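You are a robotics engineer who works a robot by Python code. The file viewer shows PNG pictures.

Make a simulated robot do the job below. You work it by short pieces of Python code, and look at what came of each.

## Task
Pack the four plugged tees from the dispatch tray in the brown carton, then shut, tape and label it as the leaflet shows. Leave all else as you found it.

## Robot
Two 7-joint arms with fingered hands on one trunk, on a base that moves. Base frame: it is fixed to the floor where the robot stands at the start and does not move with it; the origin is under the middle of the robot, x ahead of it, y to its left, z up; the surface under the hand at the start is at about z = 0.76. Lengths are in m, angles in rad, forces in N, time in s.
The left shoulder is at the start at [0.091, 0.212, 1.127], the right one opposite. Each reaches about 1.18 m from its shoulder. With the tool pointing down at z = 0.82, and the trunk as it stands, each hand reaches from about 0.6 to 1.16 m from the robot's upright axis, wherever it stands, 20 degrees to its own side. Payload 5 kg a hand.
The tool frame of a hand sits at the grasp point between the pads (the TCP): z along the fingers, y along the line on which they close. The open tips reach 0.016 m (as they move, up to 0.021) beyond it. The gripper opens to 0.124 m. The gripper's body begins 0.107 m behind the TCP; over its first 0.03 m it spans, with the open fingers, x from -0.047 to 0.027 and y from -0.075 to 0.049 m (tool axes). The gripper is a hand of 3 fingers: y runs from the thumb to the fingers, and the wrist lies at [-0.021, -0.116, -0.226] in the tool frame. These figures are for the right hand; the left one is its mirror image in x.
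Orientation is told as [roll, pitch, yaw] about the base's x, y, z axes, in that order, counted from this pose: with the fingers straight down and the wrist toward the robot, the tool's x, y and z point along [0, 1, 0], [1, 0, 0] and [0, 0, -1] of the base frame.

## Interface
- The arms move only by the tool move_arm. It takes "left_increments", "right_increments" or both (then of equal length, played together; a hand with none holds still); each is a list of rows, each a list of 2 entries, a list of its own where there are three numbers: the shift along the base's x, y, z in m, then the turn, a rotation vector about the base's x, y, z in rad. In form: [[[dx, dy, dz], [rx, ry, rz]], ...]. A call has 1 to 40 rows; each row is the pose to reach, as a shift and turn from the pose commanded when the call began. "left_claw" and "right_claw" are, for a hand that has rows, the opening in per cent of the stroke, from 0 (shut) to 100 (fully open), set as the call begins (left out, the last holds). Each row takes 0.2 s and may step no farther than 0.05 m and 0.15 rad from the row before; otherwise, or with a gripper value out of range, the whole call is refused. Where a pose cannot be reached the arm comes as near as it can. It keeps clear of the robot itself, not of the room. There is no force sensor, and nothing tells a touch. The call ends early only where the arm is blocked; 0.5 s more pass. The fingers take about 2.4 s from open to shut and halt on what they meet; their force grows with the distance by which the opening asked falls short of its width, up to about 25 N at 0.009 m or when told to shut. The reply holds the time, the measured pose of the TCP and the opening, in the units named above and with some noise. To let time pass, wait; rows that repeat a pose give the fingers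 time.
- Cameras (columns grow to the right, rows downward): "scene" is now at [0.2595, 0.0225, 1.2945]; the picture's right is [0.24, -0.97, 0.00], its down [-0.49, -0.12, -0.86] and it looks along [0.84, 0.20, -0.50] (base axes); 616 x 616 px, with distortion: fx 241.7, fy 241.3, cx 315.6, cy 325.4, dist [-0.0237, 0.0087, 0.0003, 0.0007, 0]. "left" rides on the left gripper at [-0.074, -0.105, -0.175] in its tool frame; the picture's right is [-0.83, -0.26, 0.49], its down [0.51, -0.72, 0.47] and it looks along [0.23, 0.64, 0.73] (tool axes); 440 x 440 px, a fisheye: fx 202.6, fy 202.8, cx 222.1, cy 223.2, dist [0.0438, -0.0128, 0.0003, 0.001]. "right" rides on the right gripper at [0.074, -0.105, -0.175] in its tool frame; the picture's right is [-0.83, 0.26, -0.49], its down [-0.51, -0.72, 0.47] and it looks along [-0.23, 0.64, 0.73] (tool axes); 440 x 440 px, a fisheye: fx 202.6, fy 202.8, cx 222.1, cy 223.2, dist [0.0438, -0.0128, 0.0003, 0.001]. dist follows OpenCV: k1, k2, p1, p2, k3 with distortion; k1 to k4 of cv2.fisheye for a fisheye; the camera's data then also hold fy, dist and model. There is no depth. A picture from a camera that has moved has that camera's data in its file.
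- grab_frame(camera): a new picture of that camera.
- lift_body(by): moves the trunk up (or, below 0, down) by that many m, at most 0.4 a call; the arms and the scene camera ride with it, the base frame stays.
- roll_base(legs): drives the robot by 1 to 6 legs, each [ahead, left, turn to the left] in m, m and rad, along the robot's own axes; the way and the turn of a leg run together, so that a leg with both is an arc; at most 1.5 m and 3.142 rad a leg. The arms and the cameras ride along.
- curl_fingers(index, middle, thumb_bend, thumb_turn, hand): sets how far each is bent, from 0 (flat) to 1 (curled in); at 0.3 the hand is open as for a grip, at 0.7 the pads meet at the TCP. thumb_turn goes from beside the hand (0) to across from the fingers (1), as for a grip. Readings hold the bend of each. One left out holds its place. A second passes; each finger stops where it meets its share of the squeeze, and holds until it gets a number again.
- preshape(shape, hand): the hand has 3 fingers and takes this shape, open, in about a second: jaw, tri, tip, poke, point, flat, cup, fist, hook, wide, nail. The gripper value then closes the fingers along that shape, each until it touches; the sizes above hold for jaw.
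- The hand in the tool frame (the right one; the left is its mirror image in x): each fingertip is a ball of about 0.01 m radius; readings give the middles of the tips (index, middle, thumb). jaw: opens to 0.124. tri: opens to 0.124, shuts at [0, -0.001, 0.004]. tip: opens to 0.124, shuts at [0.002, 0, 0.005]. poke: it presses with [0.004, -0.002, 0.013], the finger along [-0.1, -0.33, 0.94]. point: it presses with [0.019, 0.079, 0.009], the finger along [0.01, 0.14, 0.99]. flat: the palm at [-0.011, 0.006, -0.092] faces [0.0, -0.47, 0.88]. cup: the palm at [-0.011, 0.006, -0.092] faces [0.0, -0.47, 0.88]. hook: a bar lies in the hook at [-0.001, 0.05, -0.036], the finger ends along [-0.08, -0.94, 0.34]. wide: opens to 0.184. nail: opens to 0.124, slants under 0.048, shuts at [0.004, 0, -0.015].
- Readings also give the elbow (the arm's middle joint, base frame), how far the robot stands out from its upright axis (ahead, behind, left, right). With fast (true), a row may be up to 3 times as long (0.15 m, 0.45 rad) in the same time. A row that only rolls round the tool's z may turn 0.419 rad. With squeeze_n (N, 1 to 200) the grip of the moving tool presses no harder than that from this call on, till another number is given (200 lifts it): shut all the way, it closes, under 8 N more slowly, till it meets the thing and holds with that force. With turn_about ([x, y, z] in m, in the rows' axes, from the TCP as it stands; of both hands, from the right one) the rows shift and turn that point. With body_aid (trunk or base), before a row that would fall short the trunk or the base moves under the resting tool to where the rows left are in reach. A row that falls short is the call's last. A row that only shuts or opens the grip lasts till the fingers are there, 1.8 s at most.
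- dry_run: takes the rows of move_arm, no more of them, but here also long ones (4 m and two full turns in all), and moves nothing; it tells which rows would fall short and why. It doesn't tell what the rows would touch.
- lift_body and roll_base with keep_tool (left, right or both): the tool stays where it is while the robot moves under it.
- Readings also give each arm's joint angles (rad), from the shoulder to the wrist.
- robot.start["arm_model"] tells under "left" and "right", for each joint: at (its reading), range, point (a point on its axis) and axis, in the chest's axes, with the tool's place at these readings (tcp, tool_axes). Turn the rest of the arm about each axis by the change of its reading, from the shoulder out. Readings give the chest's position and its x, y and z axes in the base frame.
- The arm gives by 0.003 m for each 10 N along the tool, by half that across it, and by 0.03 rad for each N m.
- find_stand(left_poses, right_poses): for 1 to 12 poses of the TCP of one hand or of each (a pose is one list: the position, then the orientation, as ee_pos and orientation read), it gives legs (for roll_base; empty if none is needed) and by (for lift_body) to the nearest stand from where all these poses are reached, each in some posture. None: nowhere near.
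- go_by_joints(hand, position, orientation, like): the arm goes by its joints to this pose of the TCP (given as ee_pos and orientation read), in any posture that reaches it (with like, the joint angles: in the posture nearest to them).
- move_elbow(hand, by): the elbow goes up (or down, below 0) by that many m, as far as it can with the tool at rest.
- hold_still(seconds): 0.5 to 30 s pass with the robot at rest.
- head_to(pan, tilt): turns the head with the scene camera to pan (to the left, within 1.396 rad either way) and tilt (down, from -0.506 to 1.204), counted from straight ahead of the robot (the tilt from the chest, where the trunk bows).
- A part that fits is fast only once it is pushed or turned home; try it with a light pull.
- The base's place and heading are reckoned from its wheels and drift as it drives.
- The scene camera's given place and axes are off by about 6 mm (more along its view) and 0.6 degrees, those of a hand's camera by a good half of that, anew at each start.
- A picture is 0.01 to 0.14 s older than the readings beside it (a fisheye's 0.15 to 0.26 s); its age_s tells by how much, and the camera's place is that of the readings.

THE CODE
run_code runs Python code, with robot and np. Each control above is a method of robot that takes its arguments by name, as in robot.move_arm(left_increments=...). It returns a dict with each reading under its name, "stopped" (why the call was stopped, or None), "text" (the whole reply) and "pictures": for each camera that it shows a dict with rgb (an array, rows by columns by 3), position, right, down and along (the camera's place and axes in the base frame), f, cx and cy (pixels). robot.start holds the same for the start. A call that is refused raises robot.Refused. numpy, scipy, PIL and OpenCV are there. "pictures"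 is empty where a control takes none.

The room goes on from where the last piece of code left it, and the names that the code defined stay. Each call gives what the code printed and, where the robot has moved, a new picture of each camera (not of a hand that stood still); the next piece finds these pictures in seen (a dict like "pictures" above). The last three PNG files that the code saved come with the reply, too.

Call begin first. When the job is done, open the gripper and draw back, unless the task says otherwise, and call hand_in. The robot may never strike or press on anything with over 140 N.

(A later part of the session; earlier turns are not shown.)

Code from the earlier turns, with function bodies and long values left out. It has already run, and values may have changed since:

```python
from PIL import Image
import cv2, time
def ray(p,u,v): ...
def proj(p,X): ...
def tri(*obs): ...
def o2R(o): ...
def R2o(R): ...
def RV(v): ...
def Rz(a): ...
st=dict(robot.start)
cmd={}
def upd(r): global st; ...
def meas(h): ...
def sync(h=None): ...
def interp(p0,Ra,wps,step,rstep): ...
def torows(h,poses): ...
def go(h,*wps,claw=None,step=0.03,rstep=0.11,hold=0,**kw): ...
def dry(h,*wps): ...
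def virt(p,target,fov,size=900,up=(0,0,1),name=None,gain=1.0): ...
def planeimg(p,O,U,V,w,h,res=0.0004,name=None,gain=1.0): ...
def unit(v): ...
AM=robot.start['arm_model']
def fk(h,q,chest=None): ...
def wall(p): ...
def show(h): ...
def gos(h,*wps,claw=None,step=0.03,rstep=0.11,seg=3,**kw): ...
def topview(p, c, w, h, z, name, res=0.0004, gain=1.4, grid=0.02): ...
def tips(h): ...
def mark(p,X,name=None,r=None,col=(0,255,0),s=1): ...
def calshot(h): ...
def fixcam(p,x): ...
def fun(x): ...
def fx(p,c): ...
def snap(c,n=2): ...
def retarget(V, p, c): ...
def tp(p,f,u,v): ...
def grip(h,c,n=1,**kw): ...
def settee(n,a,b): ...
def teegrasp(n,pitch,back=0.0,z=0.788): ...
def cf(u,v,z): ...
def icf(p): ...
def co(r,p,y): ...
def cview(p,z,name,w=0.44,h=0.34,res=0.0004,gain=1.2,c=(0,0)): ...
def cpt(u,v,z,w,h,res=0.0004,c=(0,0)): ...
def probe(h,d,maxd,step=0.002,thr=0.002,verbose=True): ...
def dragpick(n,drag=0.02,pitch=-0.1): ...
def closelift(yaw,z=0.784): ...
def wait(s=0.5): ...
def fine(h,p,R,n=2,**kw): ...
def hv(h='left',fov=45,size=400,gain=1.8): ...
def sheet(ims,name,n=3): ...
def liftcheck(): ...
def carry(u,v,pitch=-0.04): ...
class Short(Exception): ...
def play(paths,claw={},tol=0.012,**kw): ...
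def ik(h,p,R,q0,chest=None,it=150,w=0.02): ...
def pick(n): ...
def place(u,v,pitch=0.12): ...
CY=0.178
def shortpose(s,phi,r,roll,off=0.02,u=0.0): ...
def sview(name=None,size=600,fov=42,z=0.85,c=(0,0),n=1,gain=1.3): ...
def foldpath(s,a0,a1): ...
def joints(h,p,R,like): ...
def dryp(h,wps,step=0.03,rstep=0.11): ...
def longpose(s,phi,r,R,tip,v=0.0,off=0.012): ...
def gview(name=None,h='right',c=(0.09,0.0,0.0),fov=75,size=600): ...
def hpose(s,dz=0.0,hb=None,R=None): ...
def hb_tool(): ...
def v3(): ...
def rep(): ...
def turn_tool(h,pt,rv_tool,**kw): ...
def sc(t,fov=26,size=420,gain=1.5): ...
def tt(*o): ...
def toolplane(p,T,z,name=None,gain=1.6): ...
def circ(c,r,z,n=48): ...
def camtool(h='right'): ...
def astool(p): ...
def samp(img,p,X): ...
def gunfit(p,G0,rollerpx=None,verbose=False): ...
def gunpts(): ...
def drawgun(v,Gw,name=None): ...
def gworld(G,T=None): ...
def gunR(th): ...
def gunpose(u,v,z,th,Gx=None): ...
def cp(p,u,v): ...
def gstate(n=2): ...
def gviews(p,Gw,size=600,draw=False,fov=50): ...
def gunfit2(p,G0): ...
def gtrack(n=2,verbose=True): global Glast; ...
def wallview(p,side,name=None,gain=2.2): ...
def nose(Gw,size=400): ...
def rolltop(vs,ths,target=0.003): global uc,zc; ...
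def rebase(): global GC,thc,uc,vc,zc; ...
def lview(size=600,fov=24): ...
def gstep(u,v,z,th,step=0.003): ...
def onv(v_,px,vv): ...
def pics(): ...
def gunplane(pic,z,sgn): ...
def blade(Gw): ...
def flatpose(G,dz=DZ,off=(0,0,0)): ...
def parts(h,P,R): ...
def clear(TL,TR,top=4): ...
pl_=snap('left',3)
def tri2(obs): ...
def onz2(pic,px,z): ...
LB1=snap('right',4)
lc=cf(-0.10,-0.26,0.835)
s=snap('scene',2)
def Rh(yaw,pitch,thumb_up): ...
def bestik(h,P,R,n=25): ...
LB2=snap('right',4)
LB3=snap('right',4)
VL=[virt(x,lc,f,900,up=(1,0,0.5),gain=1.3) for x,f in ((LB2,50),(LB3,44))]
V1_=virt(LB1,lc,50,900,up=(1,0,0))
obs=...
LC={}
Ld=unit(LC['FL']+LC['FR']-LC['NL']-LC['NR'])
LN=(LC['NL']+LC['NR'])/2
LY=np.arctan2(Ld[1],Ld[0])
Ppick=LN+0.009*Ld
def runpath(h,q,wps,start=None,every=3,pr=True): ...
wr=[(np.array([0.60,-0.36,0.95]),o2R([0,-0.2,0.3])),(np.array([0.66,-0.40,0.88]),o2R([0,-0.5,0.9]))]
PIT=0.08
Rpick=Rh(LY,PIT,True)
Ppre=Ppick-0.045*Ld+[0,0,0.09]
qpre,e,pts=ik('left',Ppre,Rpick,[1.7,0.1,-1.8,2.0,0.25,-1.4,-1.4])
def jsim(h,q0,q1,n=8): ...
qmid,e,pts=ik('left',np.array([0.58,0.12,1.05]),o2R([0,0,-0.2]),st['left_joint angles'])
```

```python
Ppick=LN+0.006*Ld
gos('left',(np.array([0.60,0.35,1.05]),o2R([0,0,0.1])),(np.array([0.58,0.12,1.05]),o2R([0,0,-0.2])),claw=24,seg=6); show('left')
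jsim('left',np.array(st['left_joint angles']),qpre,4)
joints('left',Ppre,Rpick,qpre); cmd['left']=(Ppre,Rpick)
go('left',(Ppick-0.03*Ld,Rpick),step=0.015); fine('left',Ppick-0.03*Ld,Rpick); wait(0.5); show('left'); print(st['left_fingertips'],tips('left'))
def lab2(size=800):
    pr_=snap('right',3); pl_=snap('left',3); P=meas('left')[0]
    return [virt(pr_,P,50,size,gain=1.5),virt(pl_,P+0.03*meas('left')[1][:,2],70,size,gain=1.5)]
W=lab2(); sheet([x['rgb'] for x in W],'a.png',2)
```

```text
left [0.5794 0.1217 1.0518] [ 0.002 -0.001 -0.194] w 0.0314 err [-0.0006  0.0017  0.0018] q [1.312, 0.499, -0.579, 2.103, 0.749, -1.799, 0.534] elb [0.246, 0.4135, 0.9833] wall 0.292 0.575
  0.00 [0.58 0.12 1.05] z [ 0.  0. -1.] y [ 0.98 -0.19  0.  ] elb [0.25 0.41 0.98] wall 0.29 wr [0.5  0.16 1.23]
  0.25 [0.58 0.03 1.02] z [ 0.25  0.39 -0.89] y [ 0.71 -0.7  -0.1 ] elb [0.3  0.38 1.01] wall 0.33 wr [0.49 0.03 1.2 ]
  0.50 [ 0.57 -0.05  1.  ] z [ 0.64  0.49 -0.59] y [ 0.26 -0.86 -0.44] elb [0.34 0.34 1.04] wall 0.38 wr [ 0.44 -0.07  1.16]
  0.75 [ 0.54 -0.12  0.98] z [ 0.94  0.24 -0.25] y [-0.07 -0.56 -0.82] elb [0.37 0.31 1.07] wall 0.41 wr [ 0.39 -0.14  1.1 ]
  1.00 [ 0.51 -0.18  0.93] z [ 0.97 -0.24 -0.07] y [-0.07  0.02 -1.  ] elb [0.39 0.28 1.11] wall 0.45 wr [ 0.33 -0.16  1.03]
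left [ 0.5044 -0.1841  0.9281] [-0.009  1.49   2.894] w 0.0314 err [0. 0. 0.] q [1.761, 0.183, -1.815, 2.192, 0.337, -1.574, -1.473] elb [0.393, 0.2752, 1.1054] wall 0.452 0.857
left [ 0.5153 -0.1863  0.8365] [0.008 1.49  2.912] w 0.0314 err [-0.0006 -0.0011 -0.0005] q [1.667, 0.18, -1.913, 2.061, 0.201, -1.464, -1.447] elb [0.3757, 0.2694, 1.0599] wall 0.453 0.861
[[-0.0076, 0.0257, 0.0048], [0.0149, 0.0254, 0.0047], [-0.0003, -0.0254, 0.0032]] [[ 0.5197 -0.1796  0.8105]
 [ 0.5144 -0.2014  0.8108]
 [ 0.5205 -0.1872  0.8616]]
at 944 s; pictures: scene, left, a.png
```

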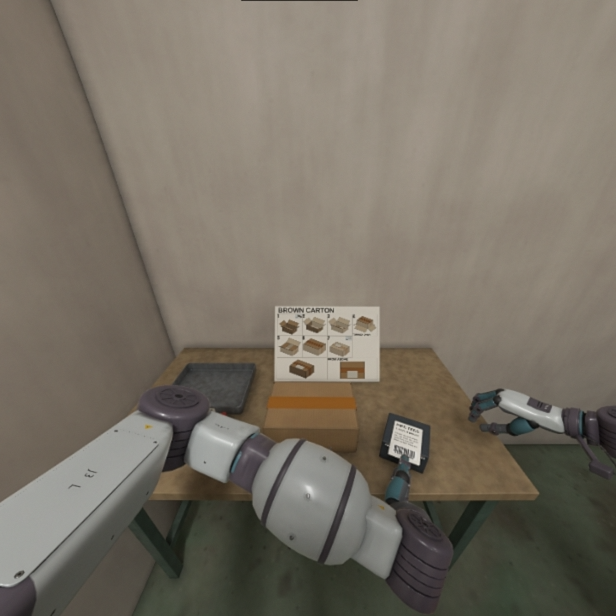

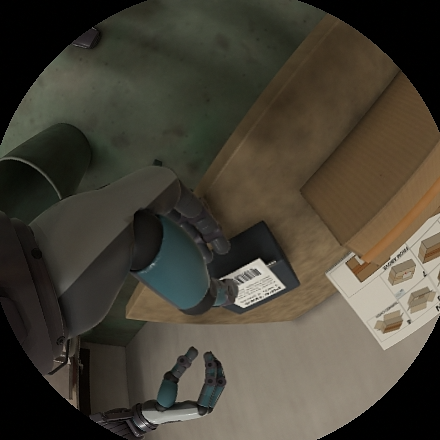

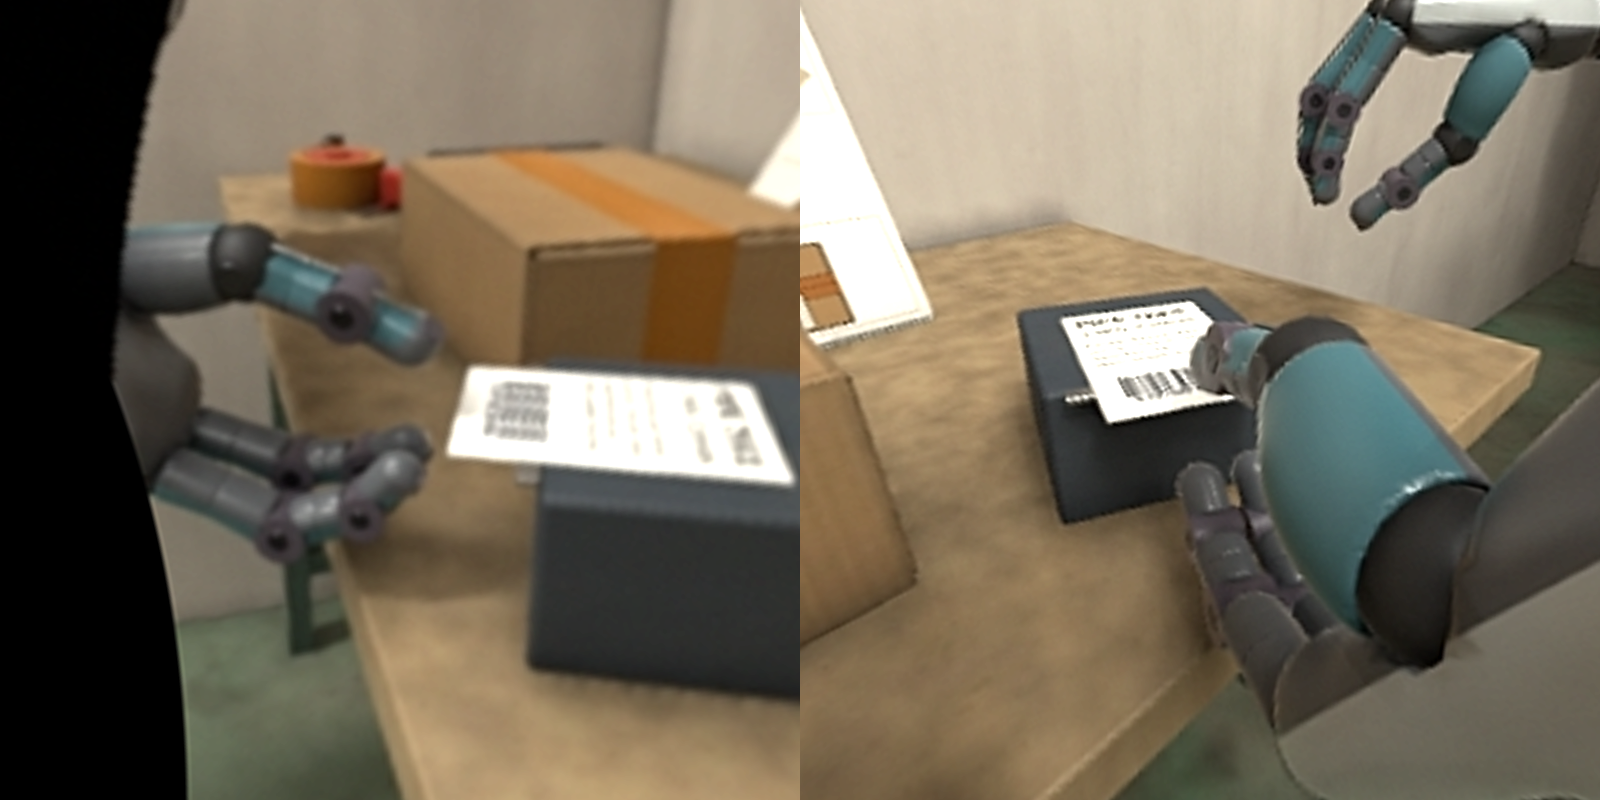

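```python
for k,o in {'NL':[(468,366),(306,423)],'FL':[(752,382),(262,319)],'FR':[(795,483),(395,301)]}.items():
    X,e=tri2(list(zip(W,o))); print(k,X.round(4),(X-LC[k]).round(4),e)
P,R=cmd['left']; go('left',(P+0.03*Ld,R),step=0.006); fine('left',Ppick,Rpick); wait(0.5); show('left')
T=tips('left'); print([((t-LN)@Ld).round(4) for t in T],T[:,2])
W=lab2(); sheet([x['rgb'] for x in W],'a.png',2)
```

```text
NL [ 0.5472 -0.1516  0.8356] [-0.0007  0.0023 -0.0012] [np.float64(0.0006), np.float64(0.0006)]
FL [ 0.6588 -0.1802  0.8364] [-0.001   0.0007  0.0002] [np.float64(0.0007), np.float64(0.0007)]
FR [ 0.6398 -0.256   0.8359] [-0.0011 -0.0004 -0.0017] [np.float64(0.0001), np.float64(0.0001)]
left [ 0.5445 -0.1916  0.8367] [0.008 1.49  2.914] w 0.0314 err [-0.0003  0.0009  0.0002] q [1.679, 0.171, -1.894, 1.998, 0.225, -1.41, -1.473] elb [0.3785, 0.2706, 1.0643] wall 0.458 0.873
[np.float64(0.0081), np.float64(0.0081), np.float64(0.0108)] [0.8107 0.811  0.8618]
at 947 s; pictures: scene, left, a.png
```

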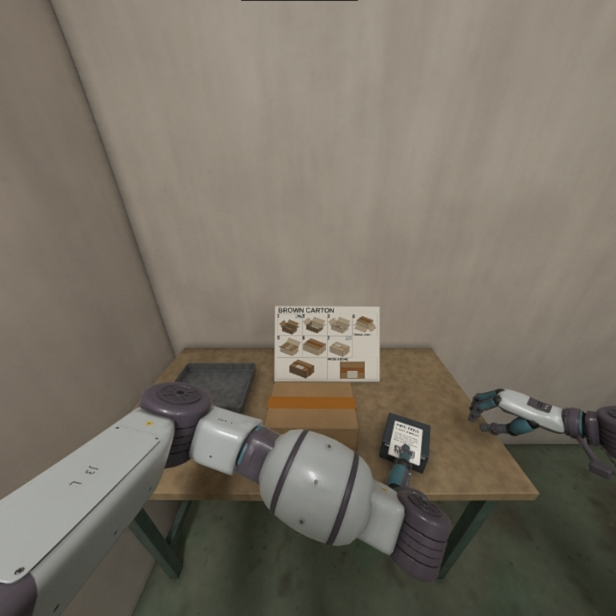

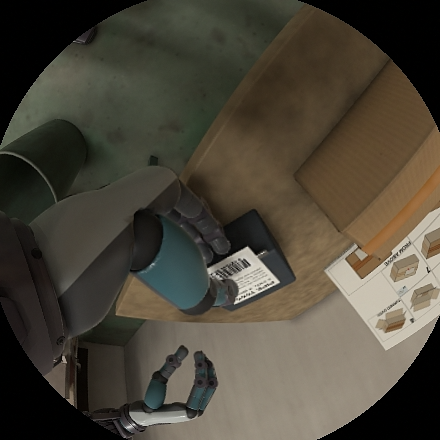

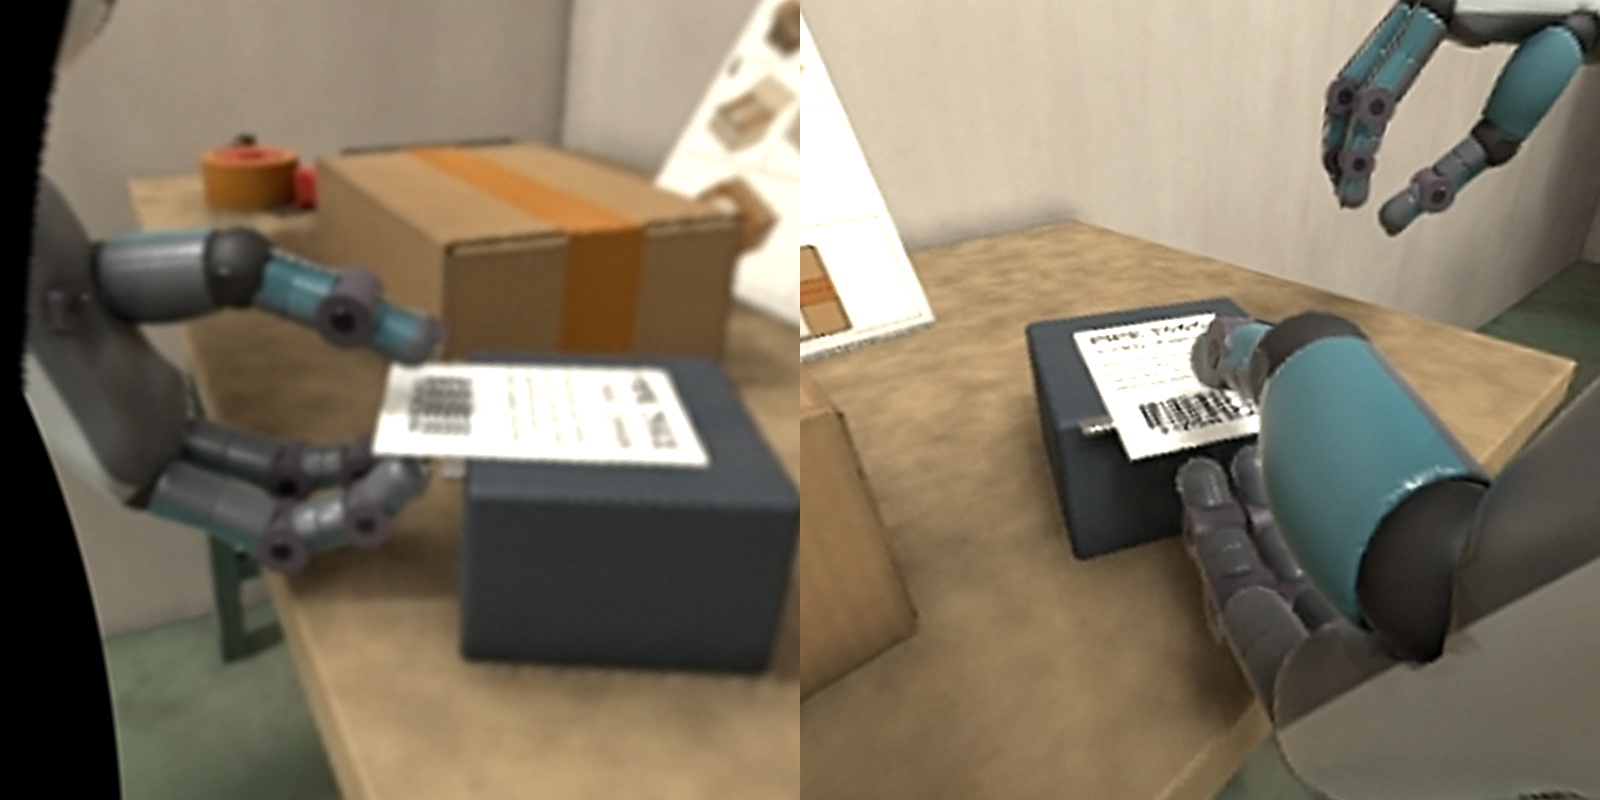

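```python
P,R=cmd['left']; go('left',(P+0.002*Ld,R),hold=1)
print(grip('left',0,3,squeeze_n=10)); wait(2.0); show('left'); print(st['left_fingertips'])
T=tips('left'); print([((t-LN)@Ld).round(4) for t in T],T[:,2])
W=lab2(); sheet([x['rgb'] for x in W],'a.png',2)
```

```text
0.0001
left [ 0.5466 -0.1929  0.8366] [0.008 1.49  2.912] w 0.0001 err [-0.0002  0.0001  0.0001] q [1.679, 0.168, -1.892, 1.993, 0.229, -1.408, -1.475] elb [0.3791, 0.2671, 1.0666] wall 0.459 0.874
[[-0.0087, 0.0055, 0.0041], [0.0157, 0.0068, 0.0043], [0.0003, -0.0095, 0.0029]]
[np.float64(0.0114), np.float64(0.0116), np.float64(0.0115)] [0.8308 0.8295 0.8458]
at 952 s; pictures: scene, left, a.png
```

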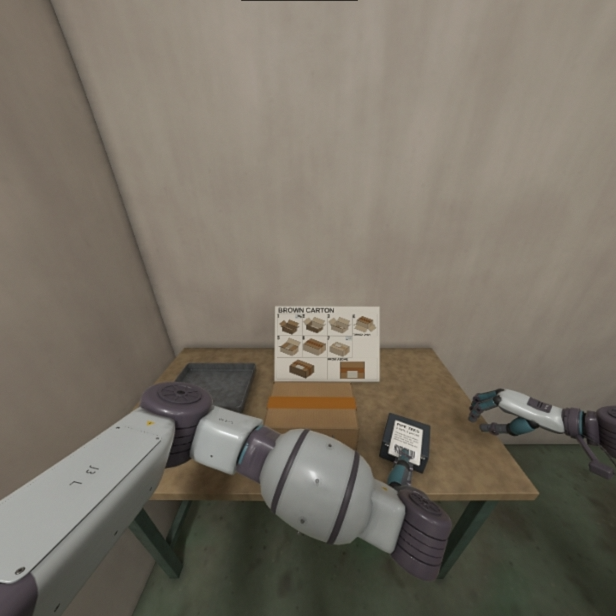

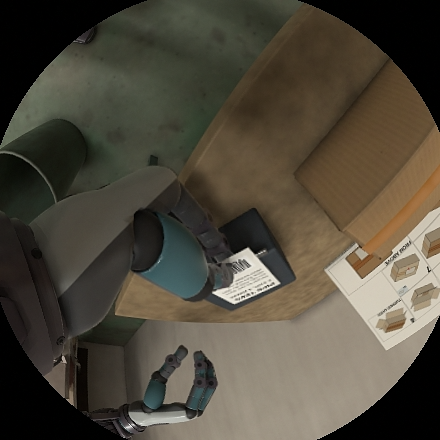

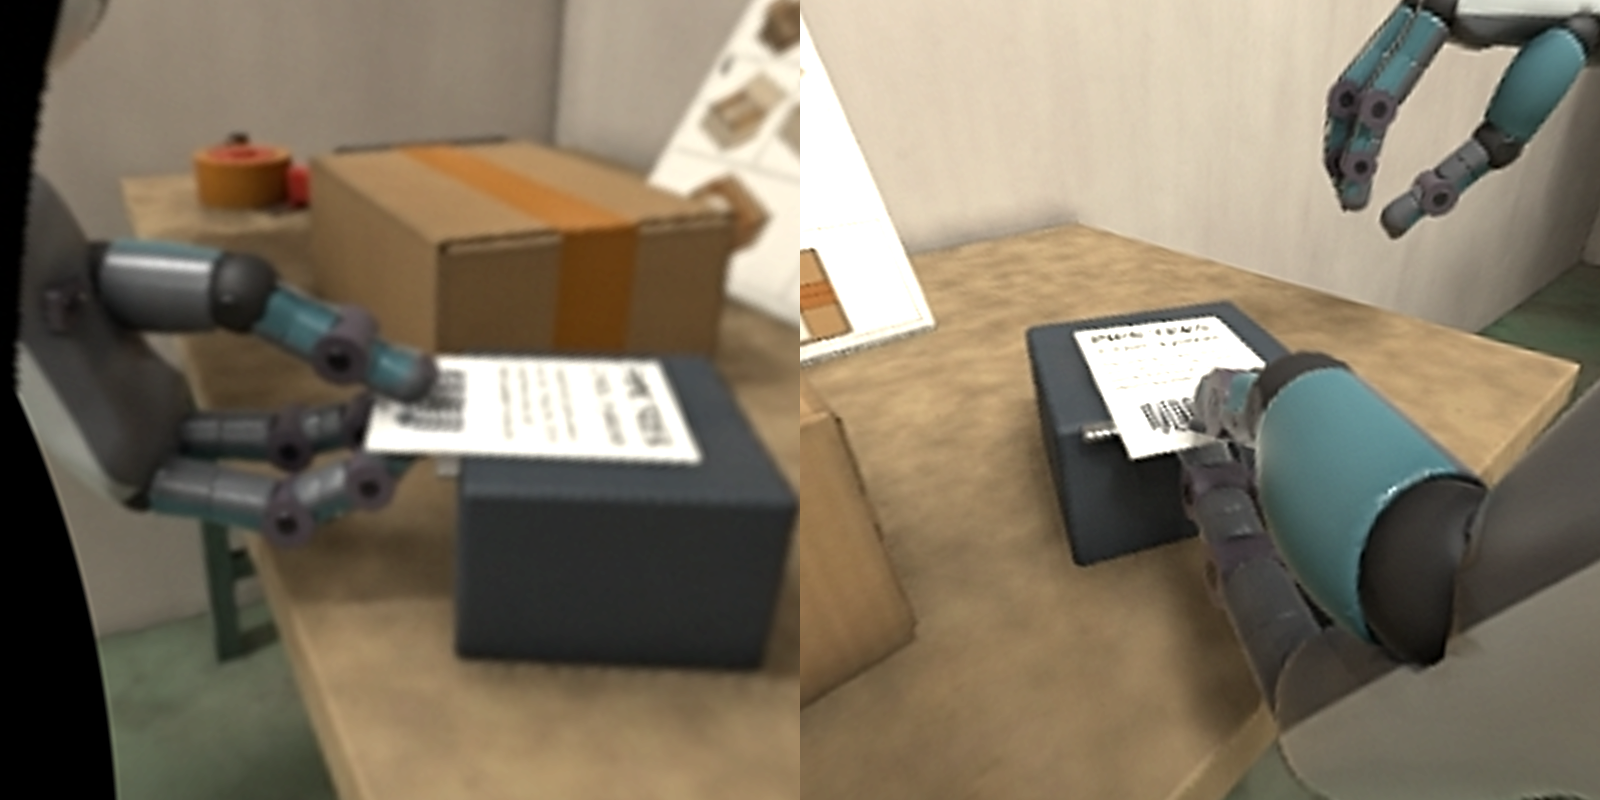

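```python
P,R=cmd['left']; go('left',(P-0.006*Ld+[0,0,0.001],R),(P-0.015*Ld+[0,0,0.004],R),step=0.002,hold=2); show('left'); print(st['left_fingertips'])
W=lab2(); sheet([x['rgb'] for x in W],'a.png',2)
```

```text
left [ 0.5307 -0.1893  0.8396] [0.008 1.49  2.912] w 0.0001 err [-0.0015  0.0002 -0.0009] q [1.674, 0.173, -1.897, 2.032, 0.22, -1.442, -1.464] elb [0.3768, 0.2702, 1.0637] wall 0.457 0.869
[[-0.0087, 0.0055, 0.0041], [0.0157, 0.0068, 0.0043], [0.0003, -0.0095, 0.0029]]
at 954 s; pictures: scene, left, a.png
```

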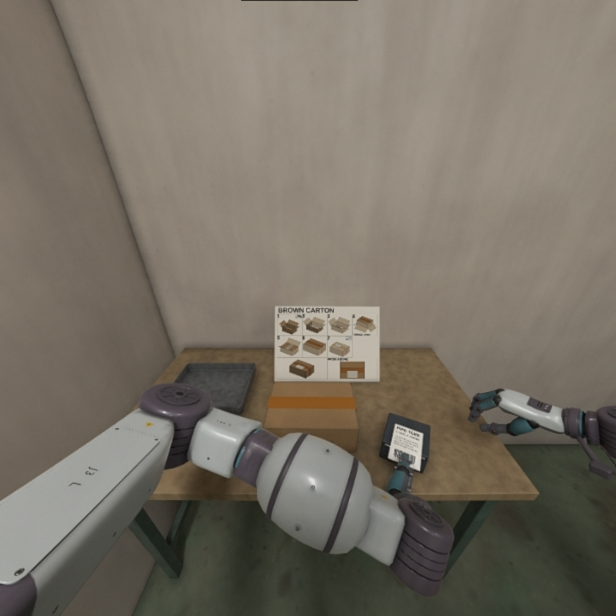

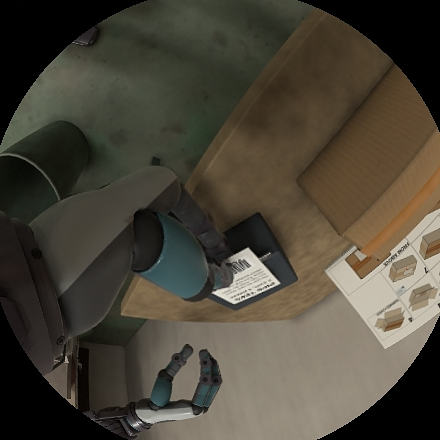

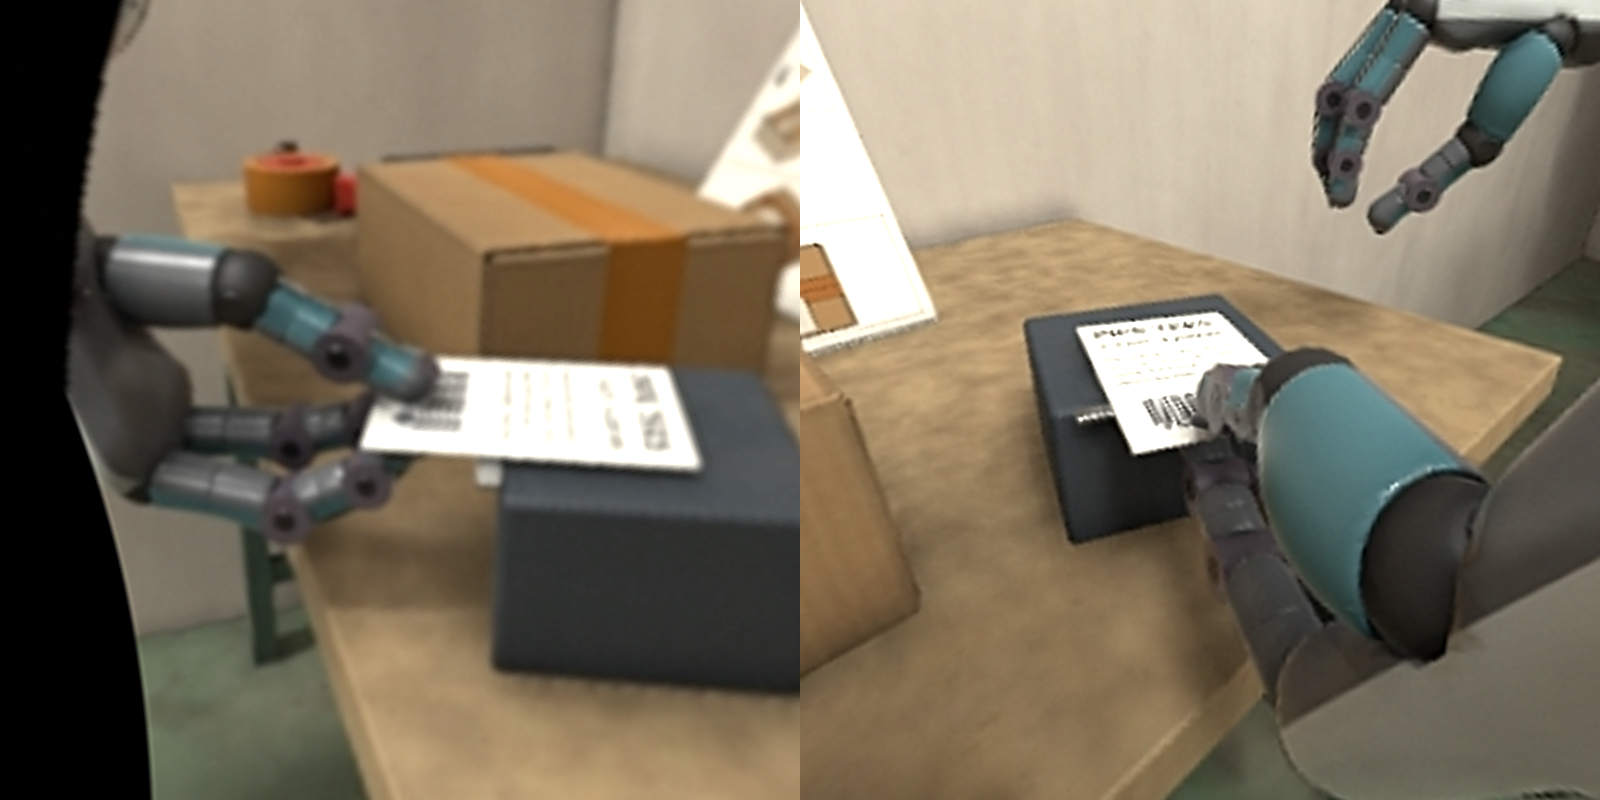

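```python
P,R=cmd['left']; go('left',(P-0.01*Ld+[0,0,0.02],R),(P-0.01*Ld+[0,0,0.06],R),step=0.006,hold=2); wait(0.5); show('left'); print(st['left_fingertips'])
W=lab2(); TW=meas('left'); sheet([x['rgb'] for x in W],'a.png',2)
```

```text
left [ 0.5216 -0.187   0.9008] [0.009 1.487 2.913] w 0.0001 err [-0.0009  0.0001  0.0004] q [1.744, 0.18, -1.834, 2.126, 0.309, -1.517, -1.478] elb [0.3863, 0.2735, 1.0953] wall 0.451 0.862
[[-0.0087, 0.0055, 0.0041], [0.0157, 0.0068, 0.0043], [0.0003, -0.0095, 0.0029]]
at 957 s; pictures: scene, left, a.png
```

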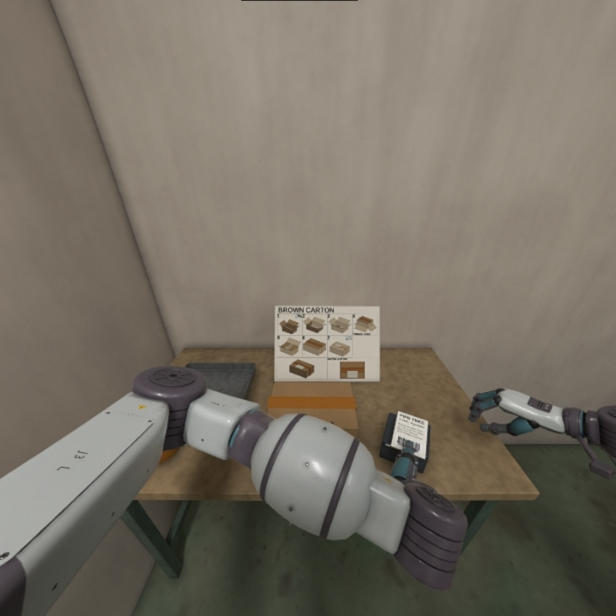

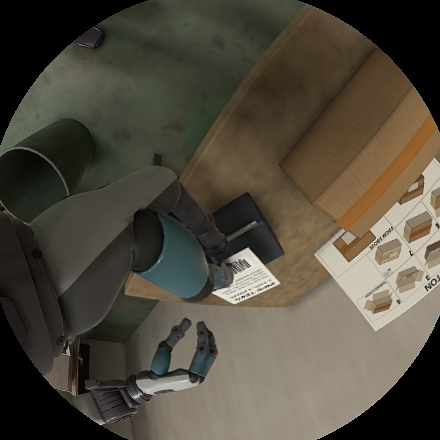

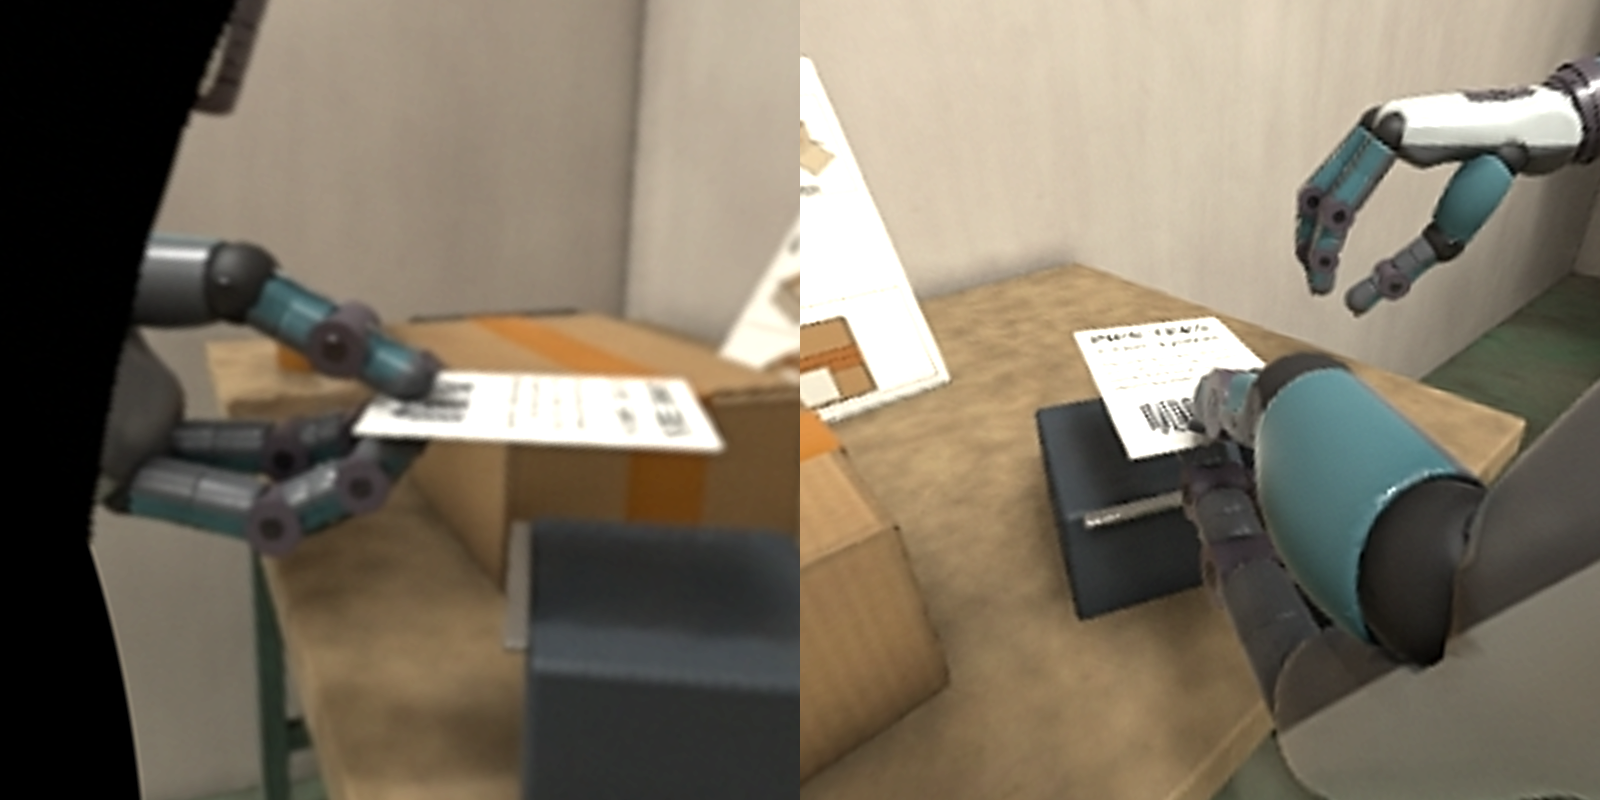

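```python
LH={}
for k,o in {'FL':[(688,378),(273,331)],'FR':[(724,451),(415,317)]}.items():
    X,e=tri2(list(zip(W,o))); LH[k]=TW[1].T@(X-TW[0]); print(k,X.round(4),LH[k].round(4),e)
for k,pic,px in (('NL',W[1],(330,458)),('NR',W[0],(353,433))):
    d=ray(pic,*px); n=TW[1][:,1]; X=pic['position']+d*((TW[0]-0.001*n-pic['position'])@n)/(d@n); LH[k]=TW[1].T@(X-TW[0]); print(k,LH[k].round(4))
# right hand: back the way it came, then to the leaflet
go('right',(np.array([0.62,-0.37,0.96]),o2R([0,-0.2,0.3])),(np.array([0.70,-0.32,1.0]),o2R([0,0,0.2]))); show('right')
wr=[(np.array([0.86,-0.12,0.97]),o2R([0,-0.1,0.0]))]
runpath('right',np.array(st['right_joint angles']),wr,start=cmd['right'])
print(icf(wr[0][0]))
if dryp('right',wr): go('right',*wr); wait(0.5)
show('right')
LF=snap('right',5); Image.fromarray(virt(LF,cf(0.24,-0.13,0.81),50,1000,gain=1.4)['rgb']).save('a.png')
```

```text
FL [ 0.6349 -0.1748  0.904 ] [-0.0386 -0.0122  0.1066] [np.float64(0.0003), np.float64(0.0003)]
FR [ 0.6156 -0.249   0.9001] [ 0.0382 -0.0081  0.1056] [np.float64(0.0012), np.float64(0.0012)]
NL [-0.0391 -0.001  -0.0051]
NR [ 0.048  -0.001  -0.0076]
right [ 0.7014 -0.3179  1.0002] [-0.002 -0.002  0.196] w 0.0123 err [0.0014 0.0021 0.0002] q [1.665, 1.237, -1.166, 1.963, 1.052, -1.166, 0.747] elb [0.2819, -0.6771, 1.189] 
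   [ 0.72 -0.29  1.  ] [ 1.67  1.17 -1.17  1.92  1.   -1.19  0.8 ] e 0.000 elb [ 0.31 -0.66  1.18] wall 1.35
   [ 0.79 -0.21  0.98] [ 1.7   0.93 -1.2   1.76  0.84 -1.25  0.93] e 0.000 elb [ 0.39 -0.58  1.15] wall 1.29
   [ 0.86 -0.12  0.97] [ 1.73  0.7  -1.23  1.54  0.71 -1.28  1.02] e 0.000 elb [ 0.44 -0.48  1.14] wall 1.21
  end [ 1.73  0.7  -1.23  1.54  0.71 -1.28  1.02] elb [ 0.44 -0.48  1.14] worst margin 0.59 err 0.000
[ 0.1699 -0.224   0.97  ]
right every row is in reach
right [ 0.8597 -0.1201  0.971 ] [ 0.    -0.1   -0.002] w 0.0123 err [-0.0003 -0.0001  0.001 ] q [1.721, 0.691, -1.22, 1.539, 0.7, -1.283, 1.019] elb [0.4437, -0.4828, 1.1346]
at 964 s; pictures: scene, right, a.png
```

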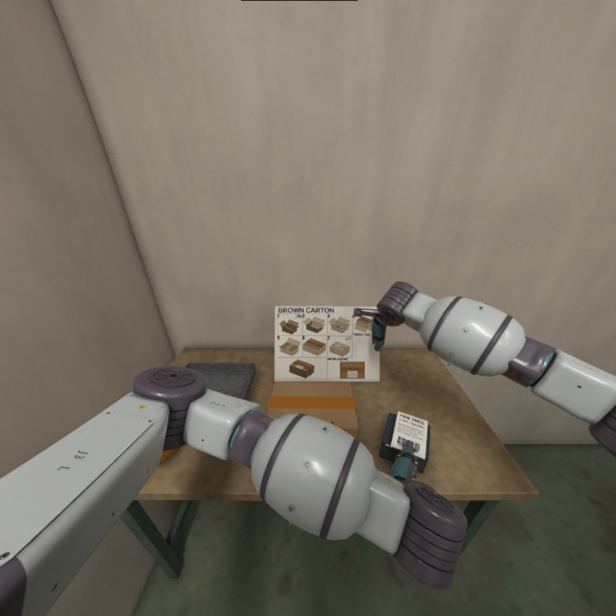

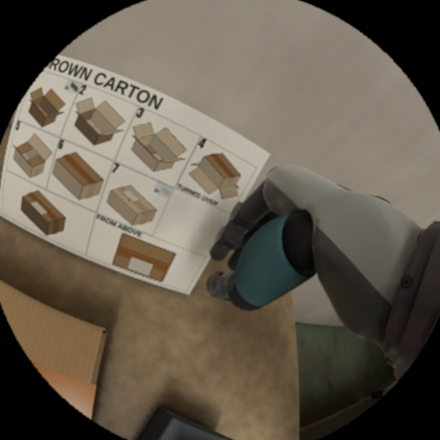

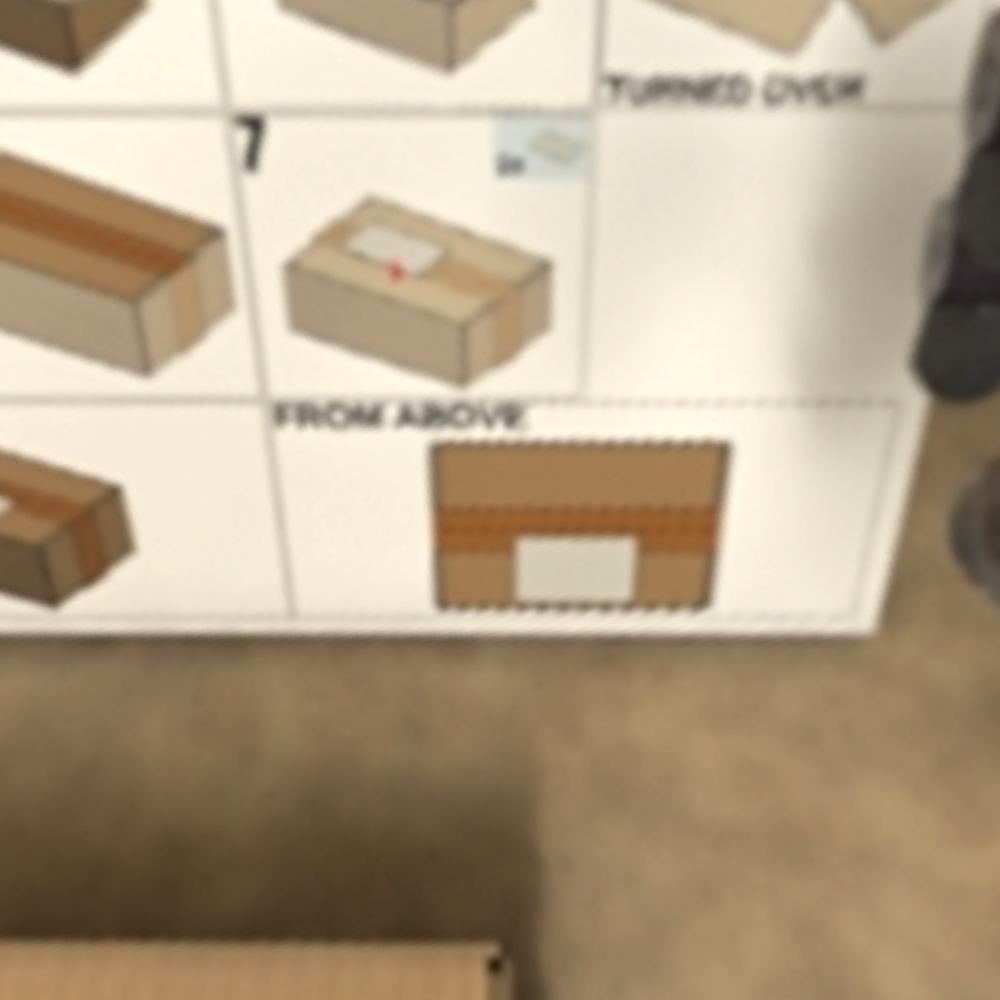

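```python
src=np.float32([[432,442],[730,443],[708,608],[439,607]]); dst=np.float32([[0.0925,0.131],[0.0925,-0.131],[-0.0925,-0.131],[-0.0925,0.131]])
H=cv2.getPerspectiveTransform(src,dst)
print(cv2.perspectiveTransform(np.float32([[[515,537],[638,537],[633,601],[517,601],[570,506],[570,551]]]),H).round(4))
# label in hand
ex=unit(LH['FR']-LH['FL']); farc=(LH['FR']+LH['FL'])/2; nearc=np.array([-0.0006,0.0010,-0.0085]); ez=unit(farc-nearc); ez=unit(ez-ex*(ez@ex)); RLh=np.stack([ex,np.cross(ez,ex),ez],1)
print(RLh.round(3),np.linalg.norm(farc-nearc))
def labpose(u,v,z,tilt,far=None,Rl=None):
    # far edge middle of the label at (u,v,z), label pointing to -v, tilted down by tilt
    far=farc if far is None else far; Rl=RLh if Rl is None else Rl
    R=Rh(CY-np.pi/2,tilt,True)@Rl.T; return cf(u,v,z)-R@far,R
Pp,Rp=labpose(-0.047,-0.057,0.868,0.36); print(icf(Pp),Rp.round(2))
qpl,e,pts=ik('left',Pp+[0,0,0.07],Rp,[2.4,0.66,-2.44,1.79,-0.74,0.54,-1.13]); print(qpl.round(2),e,pts[3].round(2),wall(pts[3]))
for r in bestik('left',Pp,Rp,40)[:12]: print(r,round(wall(r[2]),2))
```

```text
[[[-0.009   0.0574]
  [-0.0085 -0.0571]
  [-0.0842 -0.0574]
  [-0.0847  0.055 ]
  [ 0.0257  0.0074]
  [-0.0248  0.0057]]]
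[[ 0.999 -0.052  0.018]
 [ 0.053  0.994 -0.096]
 [-0.013  0.097  0.995]] 0.11516525430122948
[-0.0491  0.0427  0.9057] [[-0.98 -0.13  0.17]
 [-0.21  0.42 -0.88]
 [ 0.04 -0.9  -0.44]]
[ 2.57  0.64 -2.45  1.84 -0.75  0.67 -0.97] 1.0258713931992017e-05 [0.25 0.47 1.42] 0.23667962081306995
(np.float64(0.71), array([ 1.58,  0.83, -1.25,  1.81, -1.56,  1.26, -0.64]), array([0.2 , 0.52, 1.1 ]), array([0.56, 0.22, 1.06])) 0.18
(np.float64(0.71), array([ 1.7 ,  0.85, -1.41,  1.81, -1.5 ,  1.17, -0.65]), array([0.21, 0.53, 1.14]), array([0.56, 0.22, 1.06])) 0.17
(np.float64(0.69), array([ 1.51,  0.81, -1.15,  1.81, -1.61,  1.32, -0.65]), array([0.2 , 0.52, 1.08]), array([0.56, 0.22, 1.06])) 0.18
(np.float64(0.62), array([ 1.43,  0.78, -1.04,  1.81, -1.65,  1.39, -0.65]), array([0.2 , 0.51, 1.05]), array([0.56, 0.22, 1.06])) 0.19
(np.float64(0.51), array([ 1.71,  0.85, -1.42,  1.81,  1.65, -1.16,  2.49]), array([0.21, 0.53, 1.14]), array([0.56, 0.22, 1.06])) 0.17
(np.float64(0.51), array([ 1.48,  0.8 , -1.11,  1.81,  1.52, -1.34,  2.49]), array([0.2 , 0.51, 1.07]), array([0.56, 0.22, 1.06])) 0.19
(np.float64(0.51), array([ 1.4 ,  0.77, -1.  ,  1.81,  1.47, -1.41,  2.49]), array([0.2 , 0.5 , 1.04]), array([0.56, 0.22, 1.06])) 0.2
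(np.float64(0.47), array([ 1.27,  0.69, -0.81,  1.81, -1.76,  1.54, -0.67]), array([0.19, 0.47, 0.99]), array([0.56, 0.22, 1.06])) 0.23
(np.float64(0.41), array([ 1.23,  0.65, -0.74,  1.81, -1.8 ,  1.59, -0.68]), array([0.19, 0.46, 0.98]), array([0.56, 0.22, 1.06])) 0.23
(np.float64(0.32), array([ 1.16,  0.58, -0.61,  1.81, -1.87,  1.69, -0.71]), array([0.19, 0.43, 0.94]), array([0.56, 0.22, 1.06])) 0.26
(np.float64(0.31), array([ 1.15,  0.57, -0.6 ,  1.81,  1.26, -1.7 ,  2.43]), array([0.19, 0.43, 0.94]), array([0.56, 0.22, 1.06])) 0.26
(np.float64(0.24), array([ 1.11,  0.52, -0.53,  1.81, -1.93,  1.77, -0.73]), array([0.19, 0.41, 0.92]), array([0.56, 0.22, 1.06])) 0.28
at 964 s; pictures: none, as the robot has not moved
```

```python
go('right',(np.array([0.76,-0.27,1.02]),o2R([0,0,0.3])))
upd(robot.preshape(shape='poke',hand='right')); print(st['right_fingertips']); show('right')
P,R=cmd['left']; Pup=P+[0.03,0.0,0.10]
go('left',(Pup,R),step=0.02); show('left')
q0=np.array(st['left_joint angles'])
Pabove=Pp+[0,0,0.10]
for like in ([2.4,0.66,-2.44,1.79,-0.74,0.54,-1.13],[2.1,0.8,-1.9,1.85,-1.2,0.9,-0.75],[1.3,0.69,-0.81,1.81,-1.76,1.54,-0.67]):
    q1,e,pts=ik('left',Pabove,Rp,like); print(q1.round(2),e)
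    for t in np.linspace(0,1,7):
        P,R,pts,ax=fk('left',q0+(q1-q0)*t); print('  ',icf(P).round(2),'far',icf(P+R@farc).round(2),'y',R[:,1].round(2),'elb',pts[3].round(2),'wall %.2f'%wall(pts[3]),'wr',pts[6].round(2))
```

```text
[[0.003, 0.0087, 0.0059], [-0.0129, -0.0045, -0.0497], [0.0148, -0.0012, -0.0453]]
right [ 0.7614 -0.2694  1.0207] [-0.002  0.001  0.301] w 0.0002 err [0.0014 0.0006 0.0007] q [1.71, 1.075, -1.145, 1.791, 1.1, -1.19, 0.59] elb [0.3434, -0.6294, 1.1787] 
left [ 0.5537 -0.1861  0.9991] [0.006 1.487 2.911] w 0.0001 err [ 0.0012  0.001  -0.0013] q [1.857, 0.19, -1.688, 2.145, 0.499, -1.538, -1.56] elb [0.4021, 0.2802, 1.1568] wall 0.448 0.869
[ 2.61  0.65 -2.44  1.85 -0.73  0.71 -0.95] 1.103584718618461e-05
   [-0.14 -0.24  1.  ] far [-0.05 -0.28  1.  ] y [-0.08  0.02 -1.  ] elb [0.4  0.28 1.15] wall 0.45 wr [ 0.38 -0.17  1.1 ]
   [-0.09 -0.26  1.03] far [-0.   -0.31  1.06] y [ 0.09 -0.14 -0.99] elb [0.4  0.32 1.21] wall 0.41 wr [ 0.43 -0.14  1.09]
   [-0.06 -0.26  1.06] far [ 0.01 -0.33  1.1 ] y [ 0.17 -0.23 -0.96] elb [0.38 0.35 1.26] wall 0.37 wr [ 0.48 -0.09  1.1 ]
   [-0.05 -0.24  1.08] far [ 0.   -0.33  1.12] y [ 0.16 -0.23 -0.96] elb [0.36 0.39 1.32] wall 0.34 wr [ 0.51 -0.04  1.1 ]
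   [-0.05 -0.19  1.06] far [-0.02 -0.29  1.09] y [ 0.1  -0.11 -0.99] elb [0.33 0.42 1.36] wall 0.30 wr [0.54 0.04 1.12]
   [-0.05 -0.1   1.03] far [-0.04 -0.2   1.03] y [-0.    0.13 -0.99] elb [0.29 0.45 1.4 ] wall 0.27 wr [0.55 0.13 1.14]
   [-0.05  0.04  1.01] far [-0.05 -0.06  0.97] y [-0.13  0.42 -0.9 ] elb [0.24 0.47 1.43] wall 0.23 wr [0.56 0.22 1.16]
[ 2.21  0.85 -1.87  1.85 -1.18  1.02 -0.67] 1.6178126523473048e-06
   [-0.14 -0.24  1.  ] far [-0.05 -0.28  1.  ] y [-0.08  0.02 -1.  ] elb [0.4  0.28 1.15] wall 0.45 wr [ 0.38 -0.17  1.1 ]
   [-0.08 -0.26  1.07] far [ 0.01 -0.31  1.1 ] y [ 0.11 -0.3  -0.95] elb [0.39 0.33 1.18] wall 0.40 wr [ 0.44 -0.13  1.11]
   [-0.05 -0.27  1.13] far [ 0.01 -0.33  1.19] y [ 0.18 -0.48 -0.86] elb [0.37 0.38 1.21] wall 0.35 wr [ 0.48 -0.09  1.13]
   [-0.06 -0.25  1.16] far [-0.02 -0.33  1.22] y [ 0.13 -0.5  -0.85] elb [0.34 0.42 1.23] wall 0.30 wr [ 0.51 -0.03  1.14]
   [-0.08 -0.21  1.13] far [-0.06 -0.3   1.18] y [ 0.06 -0.34 -0.94] elb [0.31 0.46 1.26] wall 0.25 wr [0.54 0.04 1.15]
   [-0.07 -0.11  1.07] far [-0.07 -0.22  1.08] y [-0.02  0.   -1.  ] elb [0.27 0.5  1.28] wall 0.21 wr [0.55 0.12 1.15]
   [-0.05  0.04  1.01] far [-0.05 -0.06  0.97] y [-0.13  0.42 -0.9 ] elb [0.22 0.53 1.29] wall 0.17 wr [0.56 0.22 1.16]
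[ 1.41  0.7  -0.78  1.85 -1.66  1.64 -0.57] 3.286946152442781e-06
   [-0.14 -0.24  1.  ] far [-0.05 -0.28  1.  ] y [-0.08  0.02 -1.  ] elb [0.4  0.28 1.15] wall 0.45 wr [ 0.38 -0.17  1.1 ]
   [-0.1  -0.31  1.12] far [-0.01 -0.36  1.16] y [ 0.09 -0.52 -0.85] elb [0.38 0.32 1.13] wall 0.41 wr [ 0.43 -0.16  1.14]
   [-0.1  -0.31  1.25] far [-0.04 -0.36  1.32] y [ 0.11 -0.78 -0.61] elb [0.36 0.35 1.1 ] wall 0.37 wr [ 0.47 -0.12  1.19]
   [-0.13 -0.28  1.29] far [-0.11 -0.33  1.38] y [ 0.04 -0.8  -0.6 ] elb [0.33 0.39 1.08] wall 0.33 wr [ 0.5  -0.06  1.21]
   [-0.15 -0.23  1.24] far [-0.16 -0.31  1.31] y [ 0.04 -0.59 -0.81] elb [0.29 0.42 1.06] wall 0.29 wr [0.52 0.01 1.2 ]
   [-0.11 -0.14  1.12] far [-0.13 -0.24  1.14] y [ 0.05 -0.13 -0.99] elb [0.26 0.45 1.05] wall 0.25 wr [0.55 0.11 1.18]
   [-0.05  0.04  1.01] far [-0.05 -0.06  0.97] y [-0.13  0.42 -0.9 ] elb [0.22 0.48 1.04] wall 0.22 wr [0.56 0.22 1.16]
at 969 s; pictures: scene, right, left
```

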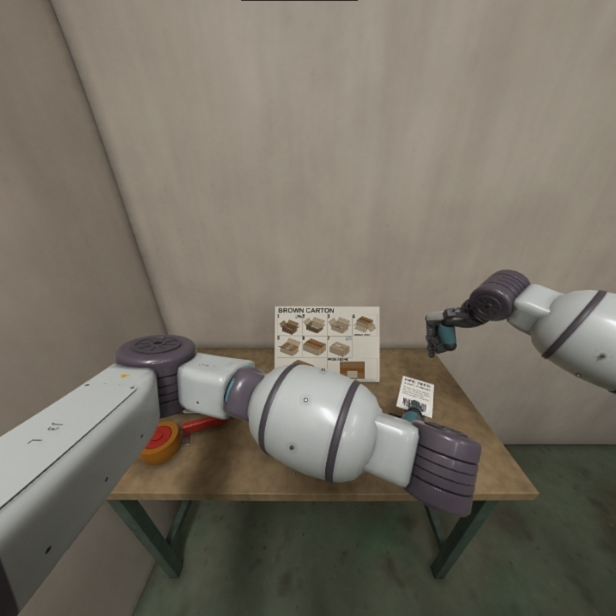

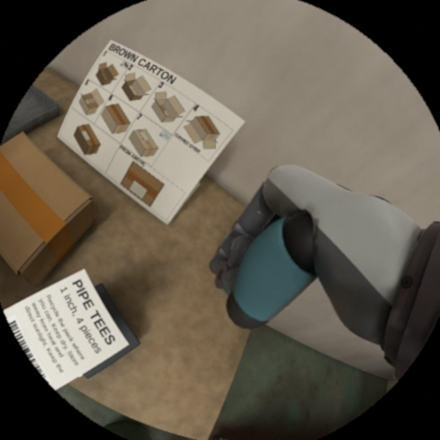

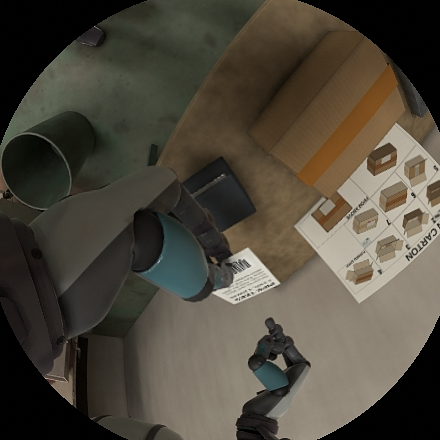

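```python
wr=[(np.array([0.76,-0.52,1.0]),o2R([0,0,0.0]))]
runpath('right',np.array(st['right_joint angles']),wr,start=cmd['right'])
go('right',*wr); show('right')
q1,e,pts=ik('left',Pabove,Rp,[2.4,0.66,-2.44,1.79,-0.74,0.54,-1.13])
joints('left',Pabove,Rp,q1); cmd['left']=(Pabove,Rp); wait(0.5); print(st['left_fingertips'])
pl_=snap('left',3); s=snap('scene',3)
sheet([virt(pl_,cf(-0.04,-0.02,0.9),80,800,gain=1.5)['rgb'],virt(s,cf(-0.04,0,0.92),40,800,gain=1.4)['rgb']],'a.png',2)
```

```text
[ 0.76 -0.31  1.02] [ 1.7   1.13 -1.14  1.79  1.11 -1.17  0.59] e 0.000 elb [ 0.32 -0.64  1.18] wall 1.35
   [ 0.76 -0.41  1.01] [ 1.66  1.26 -1.12  1.75  1.14 -1.11  0.57] e 0.000 elb [ 0.27 -0.68  1.19] wall 1.37
   [ 0.76 -0.52  1.  ] [ 1.62  1.36 -1.12  1.66  1.18 -1.05  0.54] e 0.000 elb [ 0.23 -0.7   1.21] wall 1.39
  end [ 1.62  1.36 -1.12  1.66  1.18 -1.05  0.54] elb [ 0.23 -0.7   1.21] worst margin 0.72 err 0.000
right [ 0.7608 -0.5181  1.0002] [0.001 0.    0.001] w 0.0002 err [0.0008 0.0019 0.0002] q [1.604, 1.356, -1.103, 1.663, 1.171, -1.052, 0.539] elb [0.2345, -0.7046, 1.2053] 
Traceback (most recent call last):
  File "code150", line 5, in <module>
    joints('left',Pabove,Rp,q1); cmd['left']=(Pabove,Rp); wait(0.5); print(st['left_fingertips'])
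    ~~~~~~^^^^^^^^^^^^^^^^^^^^^
  File "code55", line 4, in joints
    r=upd(robot.go_by_joints(hand=h,position=list(map(float,p)),orientation=R2o(R).tolist(),like=q.tolist())); sync(h); show(h); return r
          ~~~~~~~~~~~~~~~~~~^^^^^^^^^^^^^^^^^^^^^^^^^^^^^^^^^^^^^^^^^^^^^^^^^^^^^^^^^^^^^^^^^^^^^^^^^^^^^^^^
Refused: it found no way there; nothing moved
at 972 s; pictures: scene, right
```

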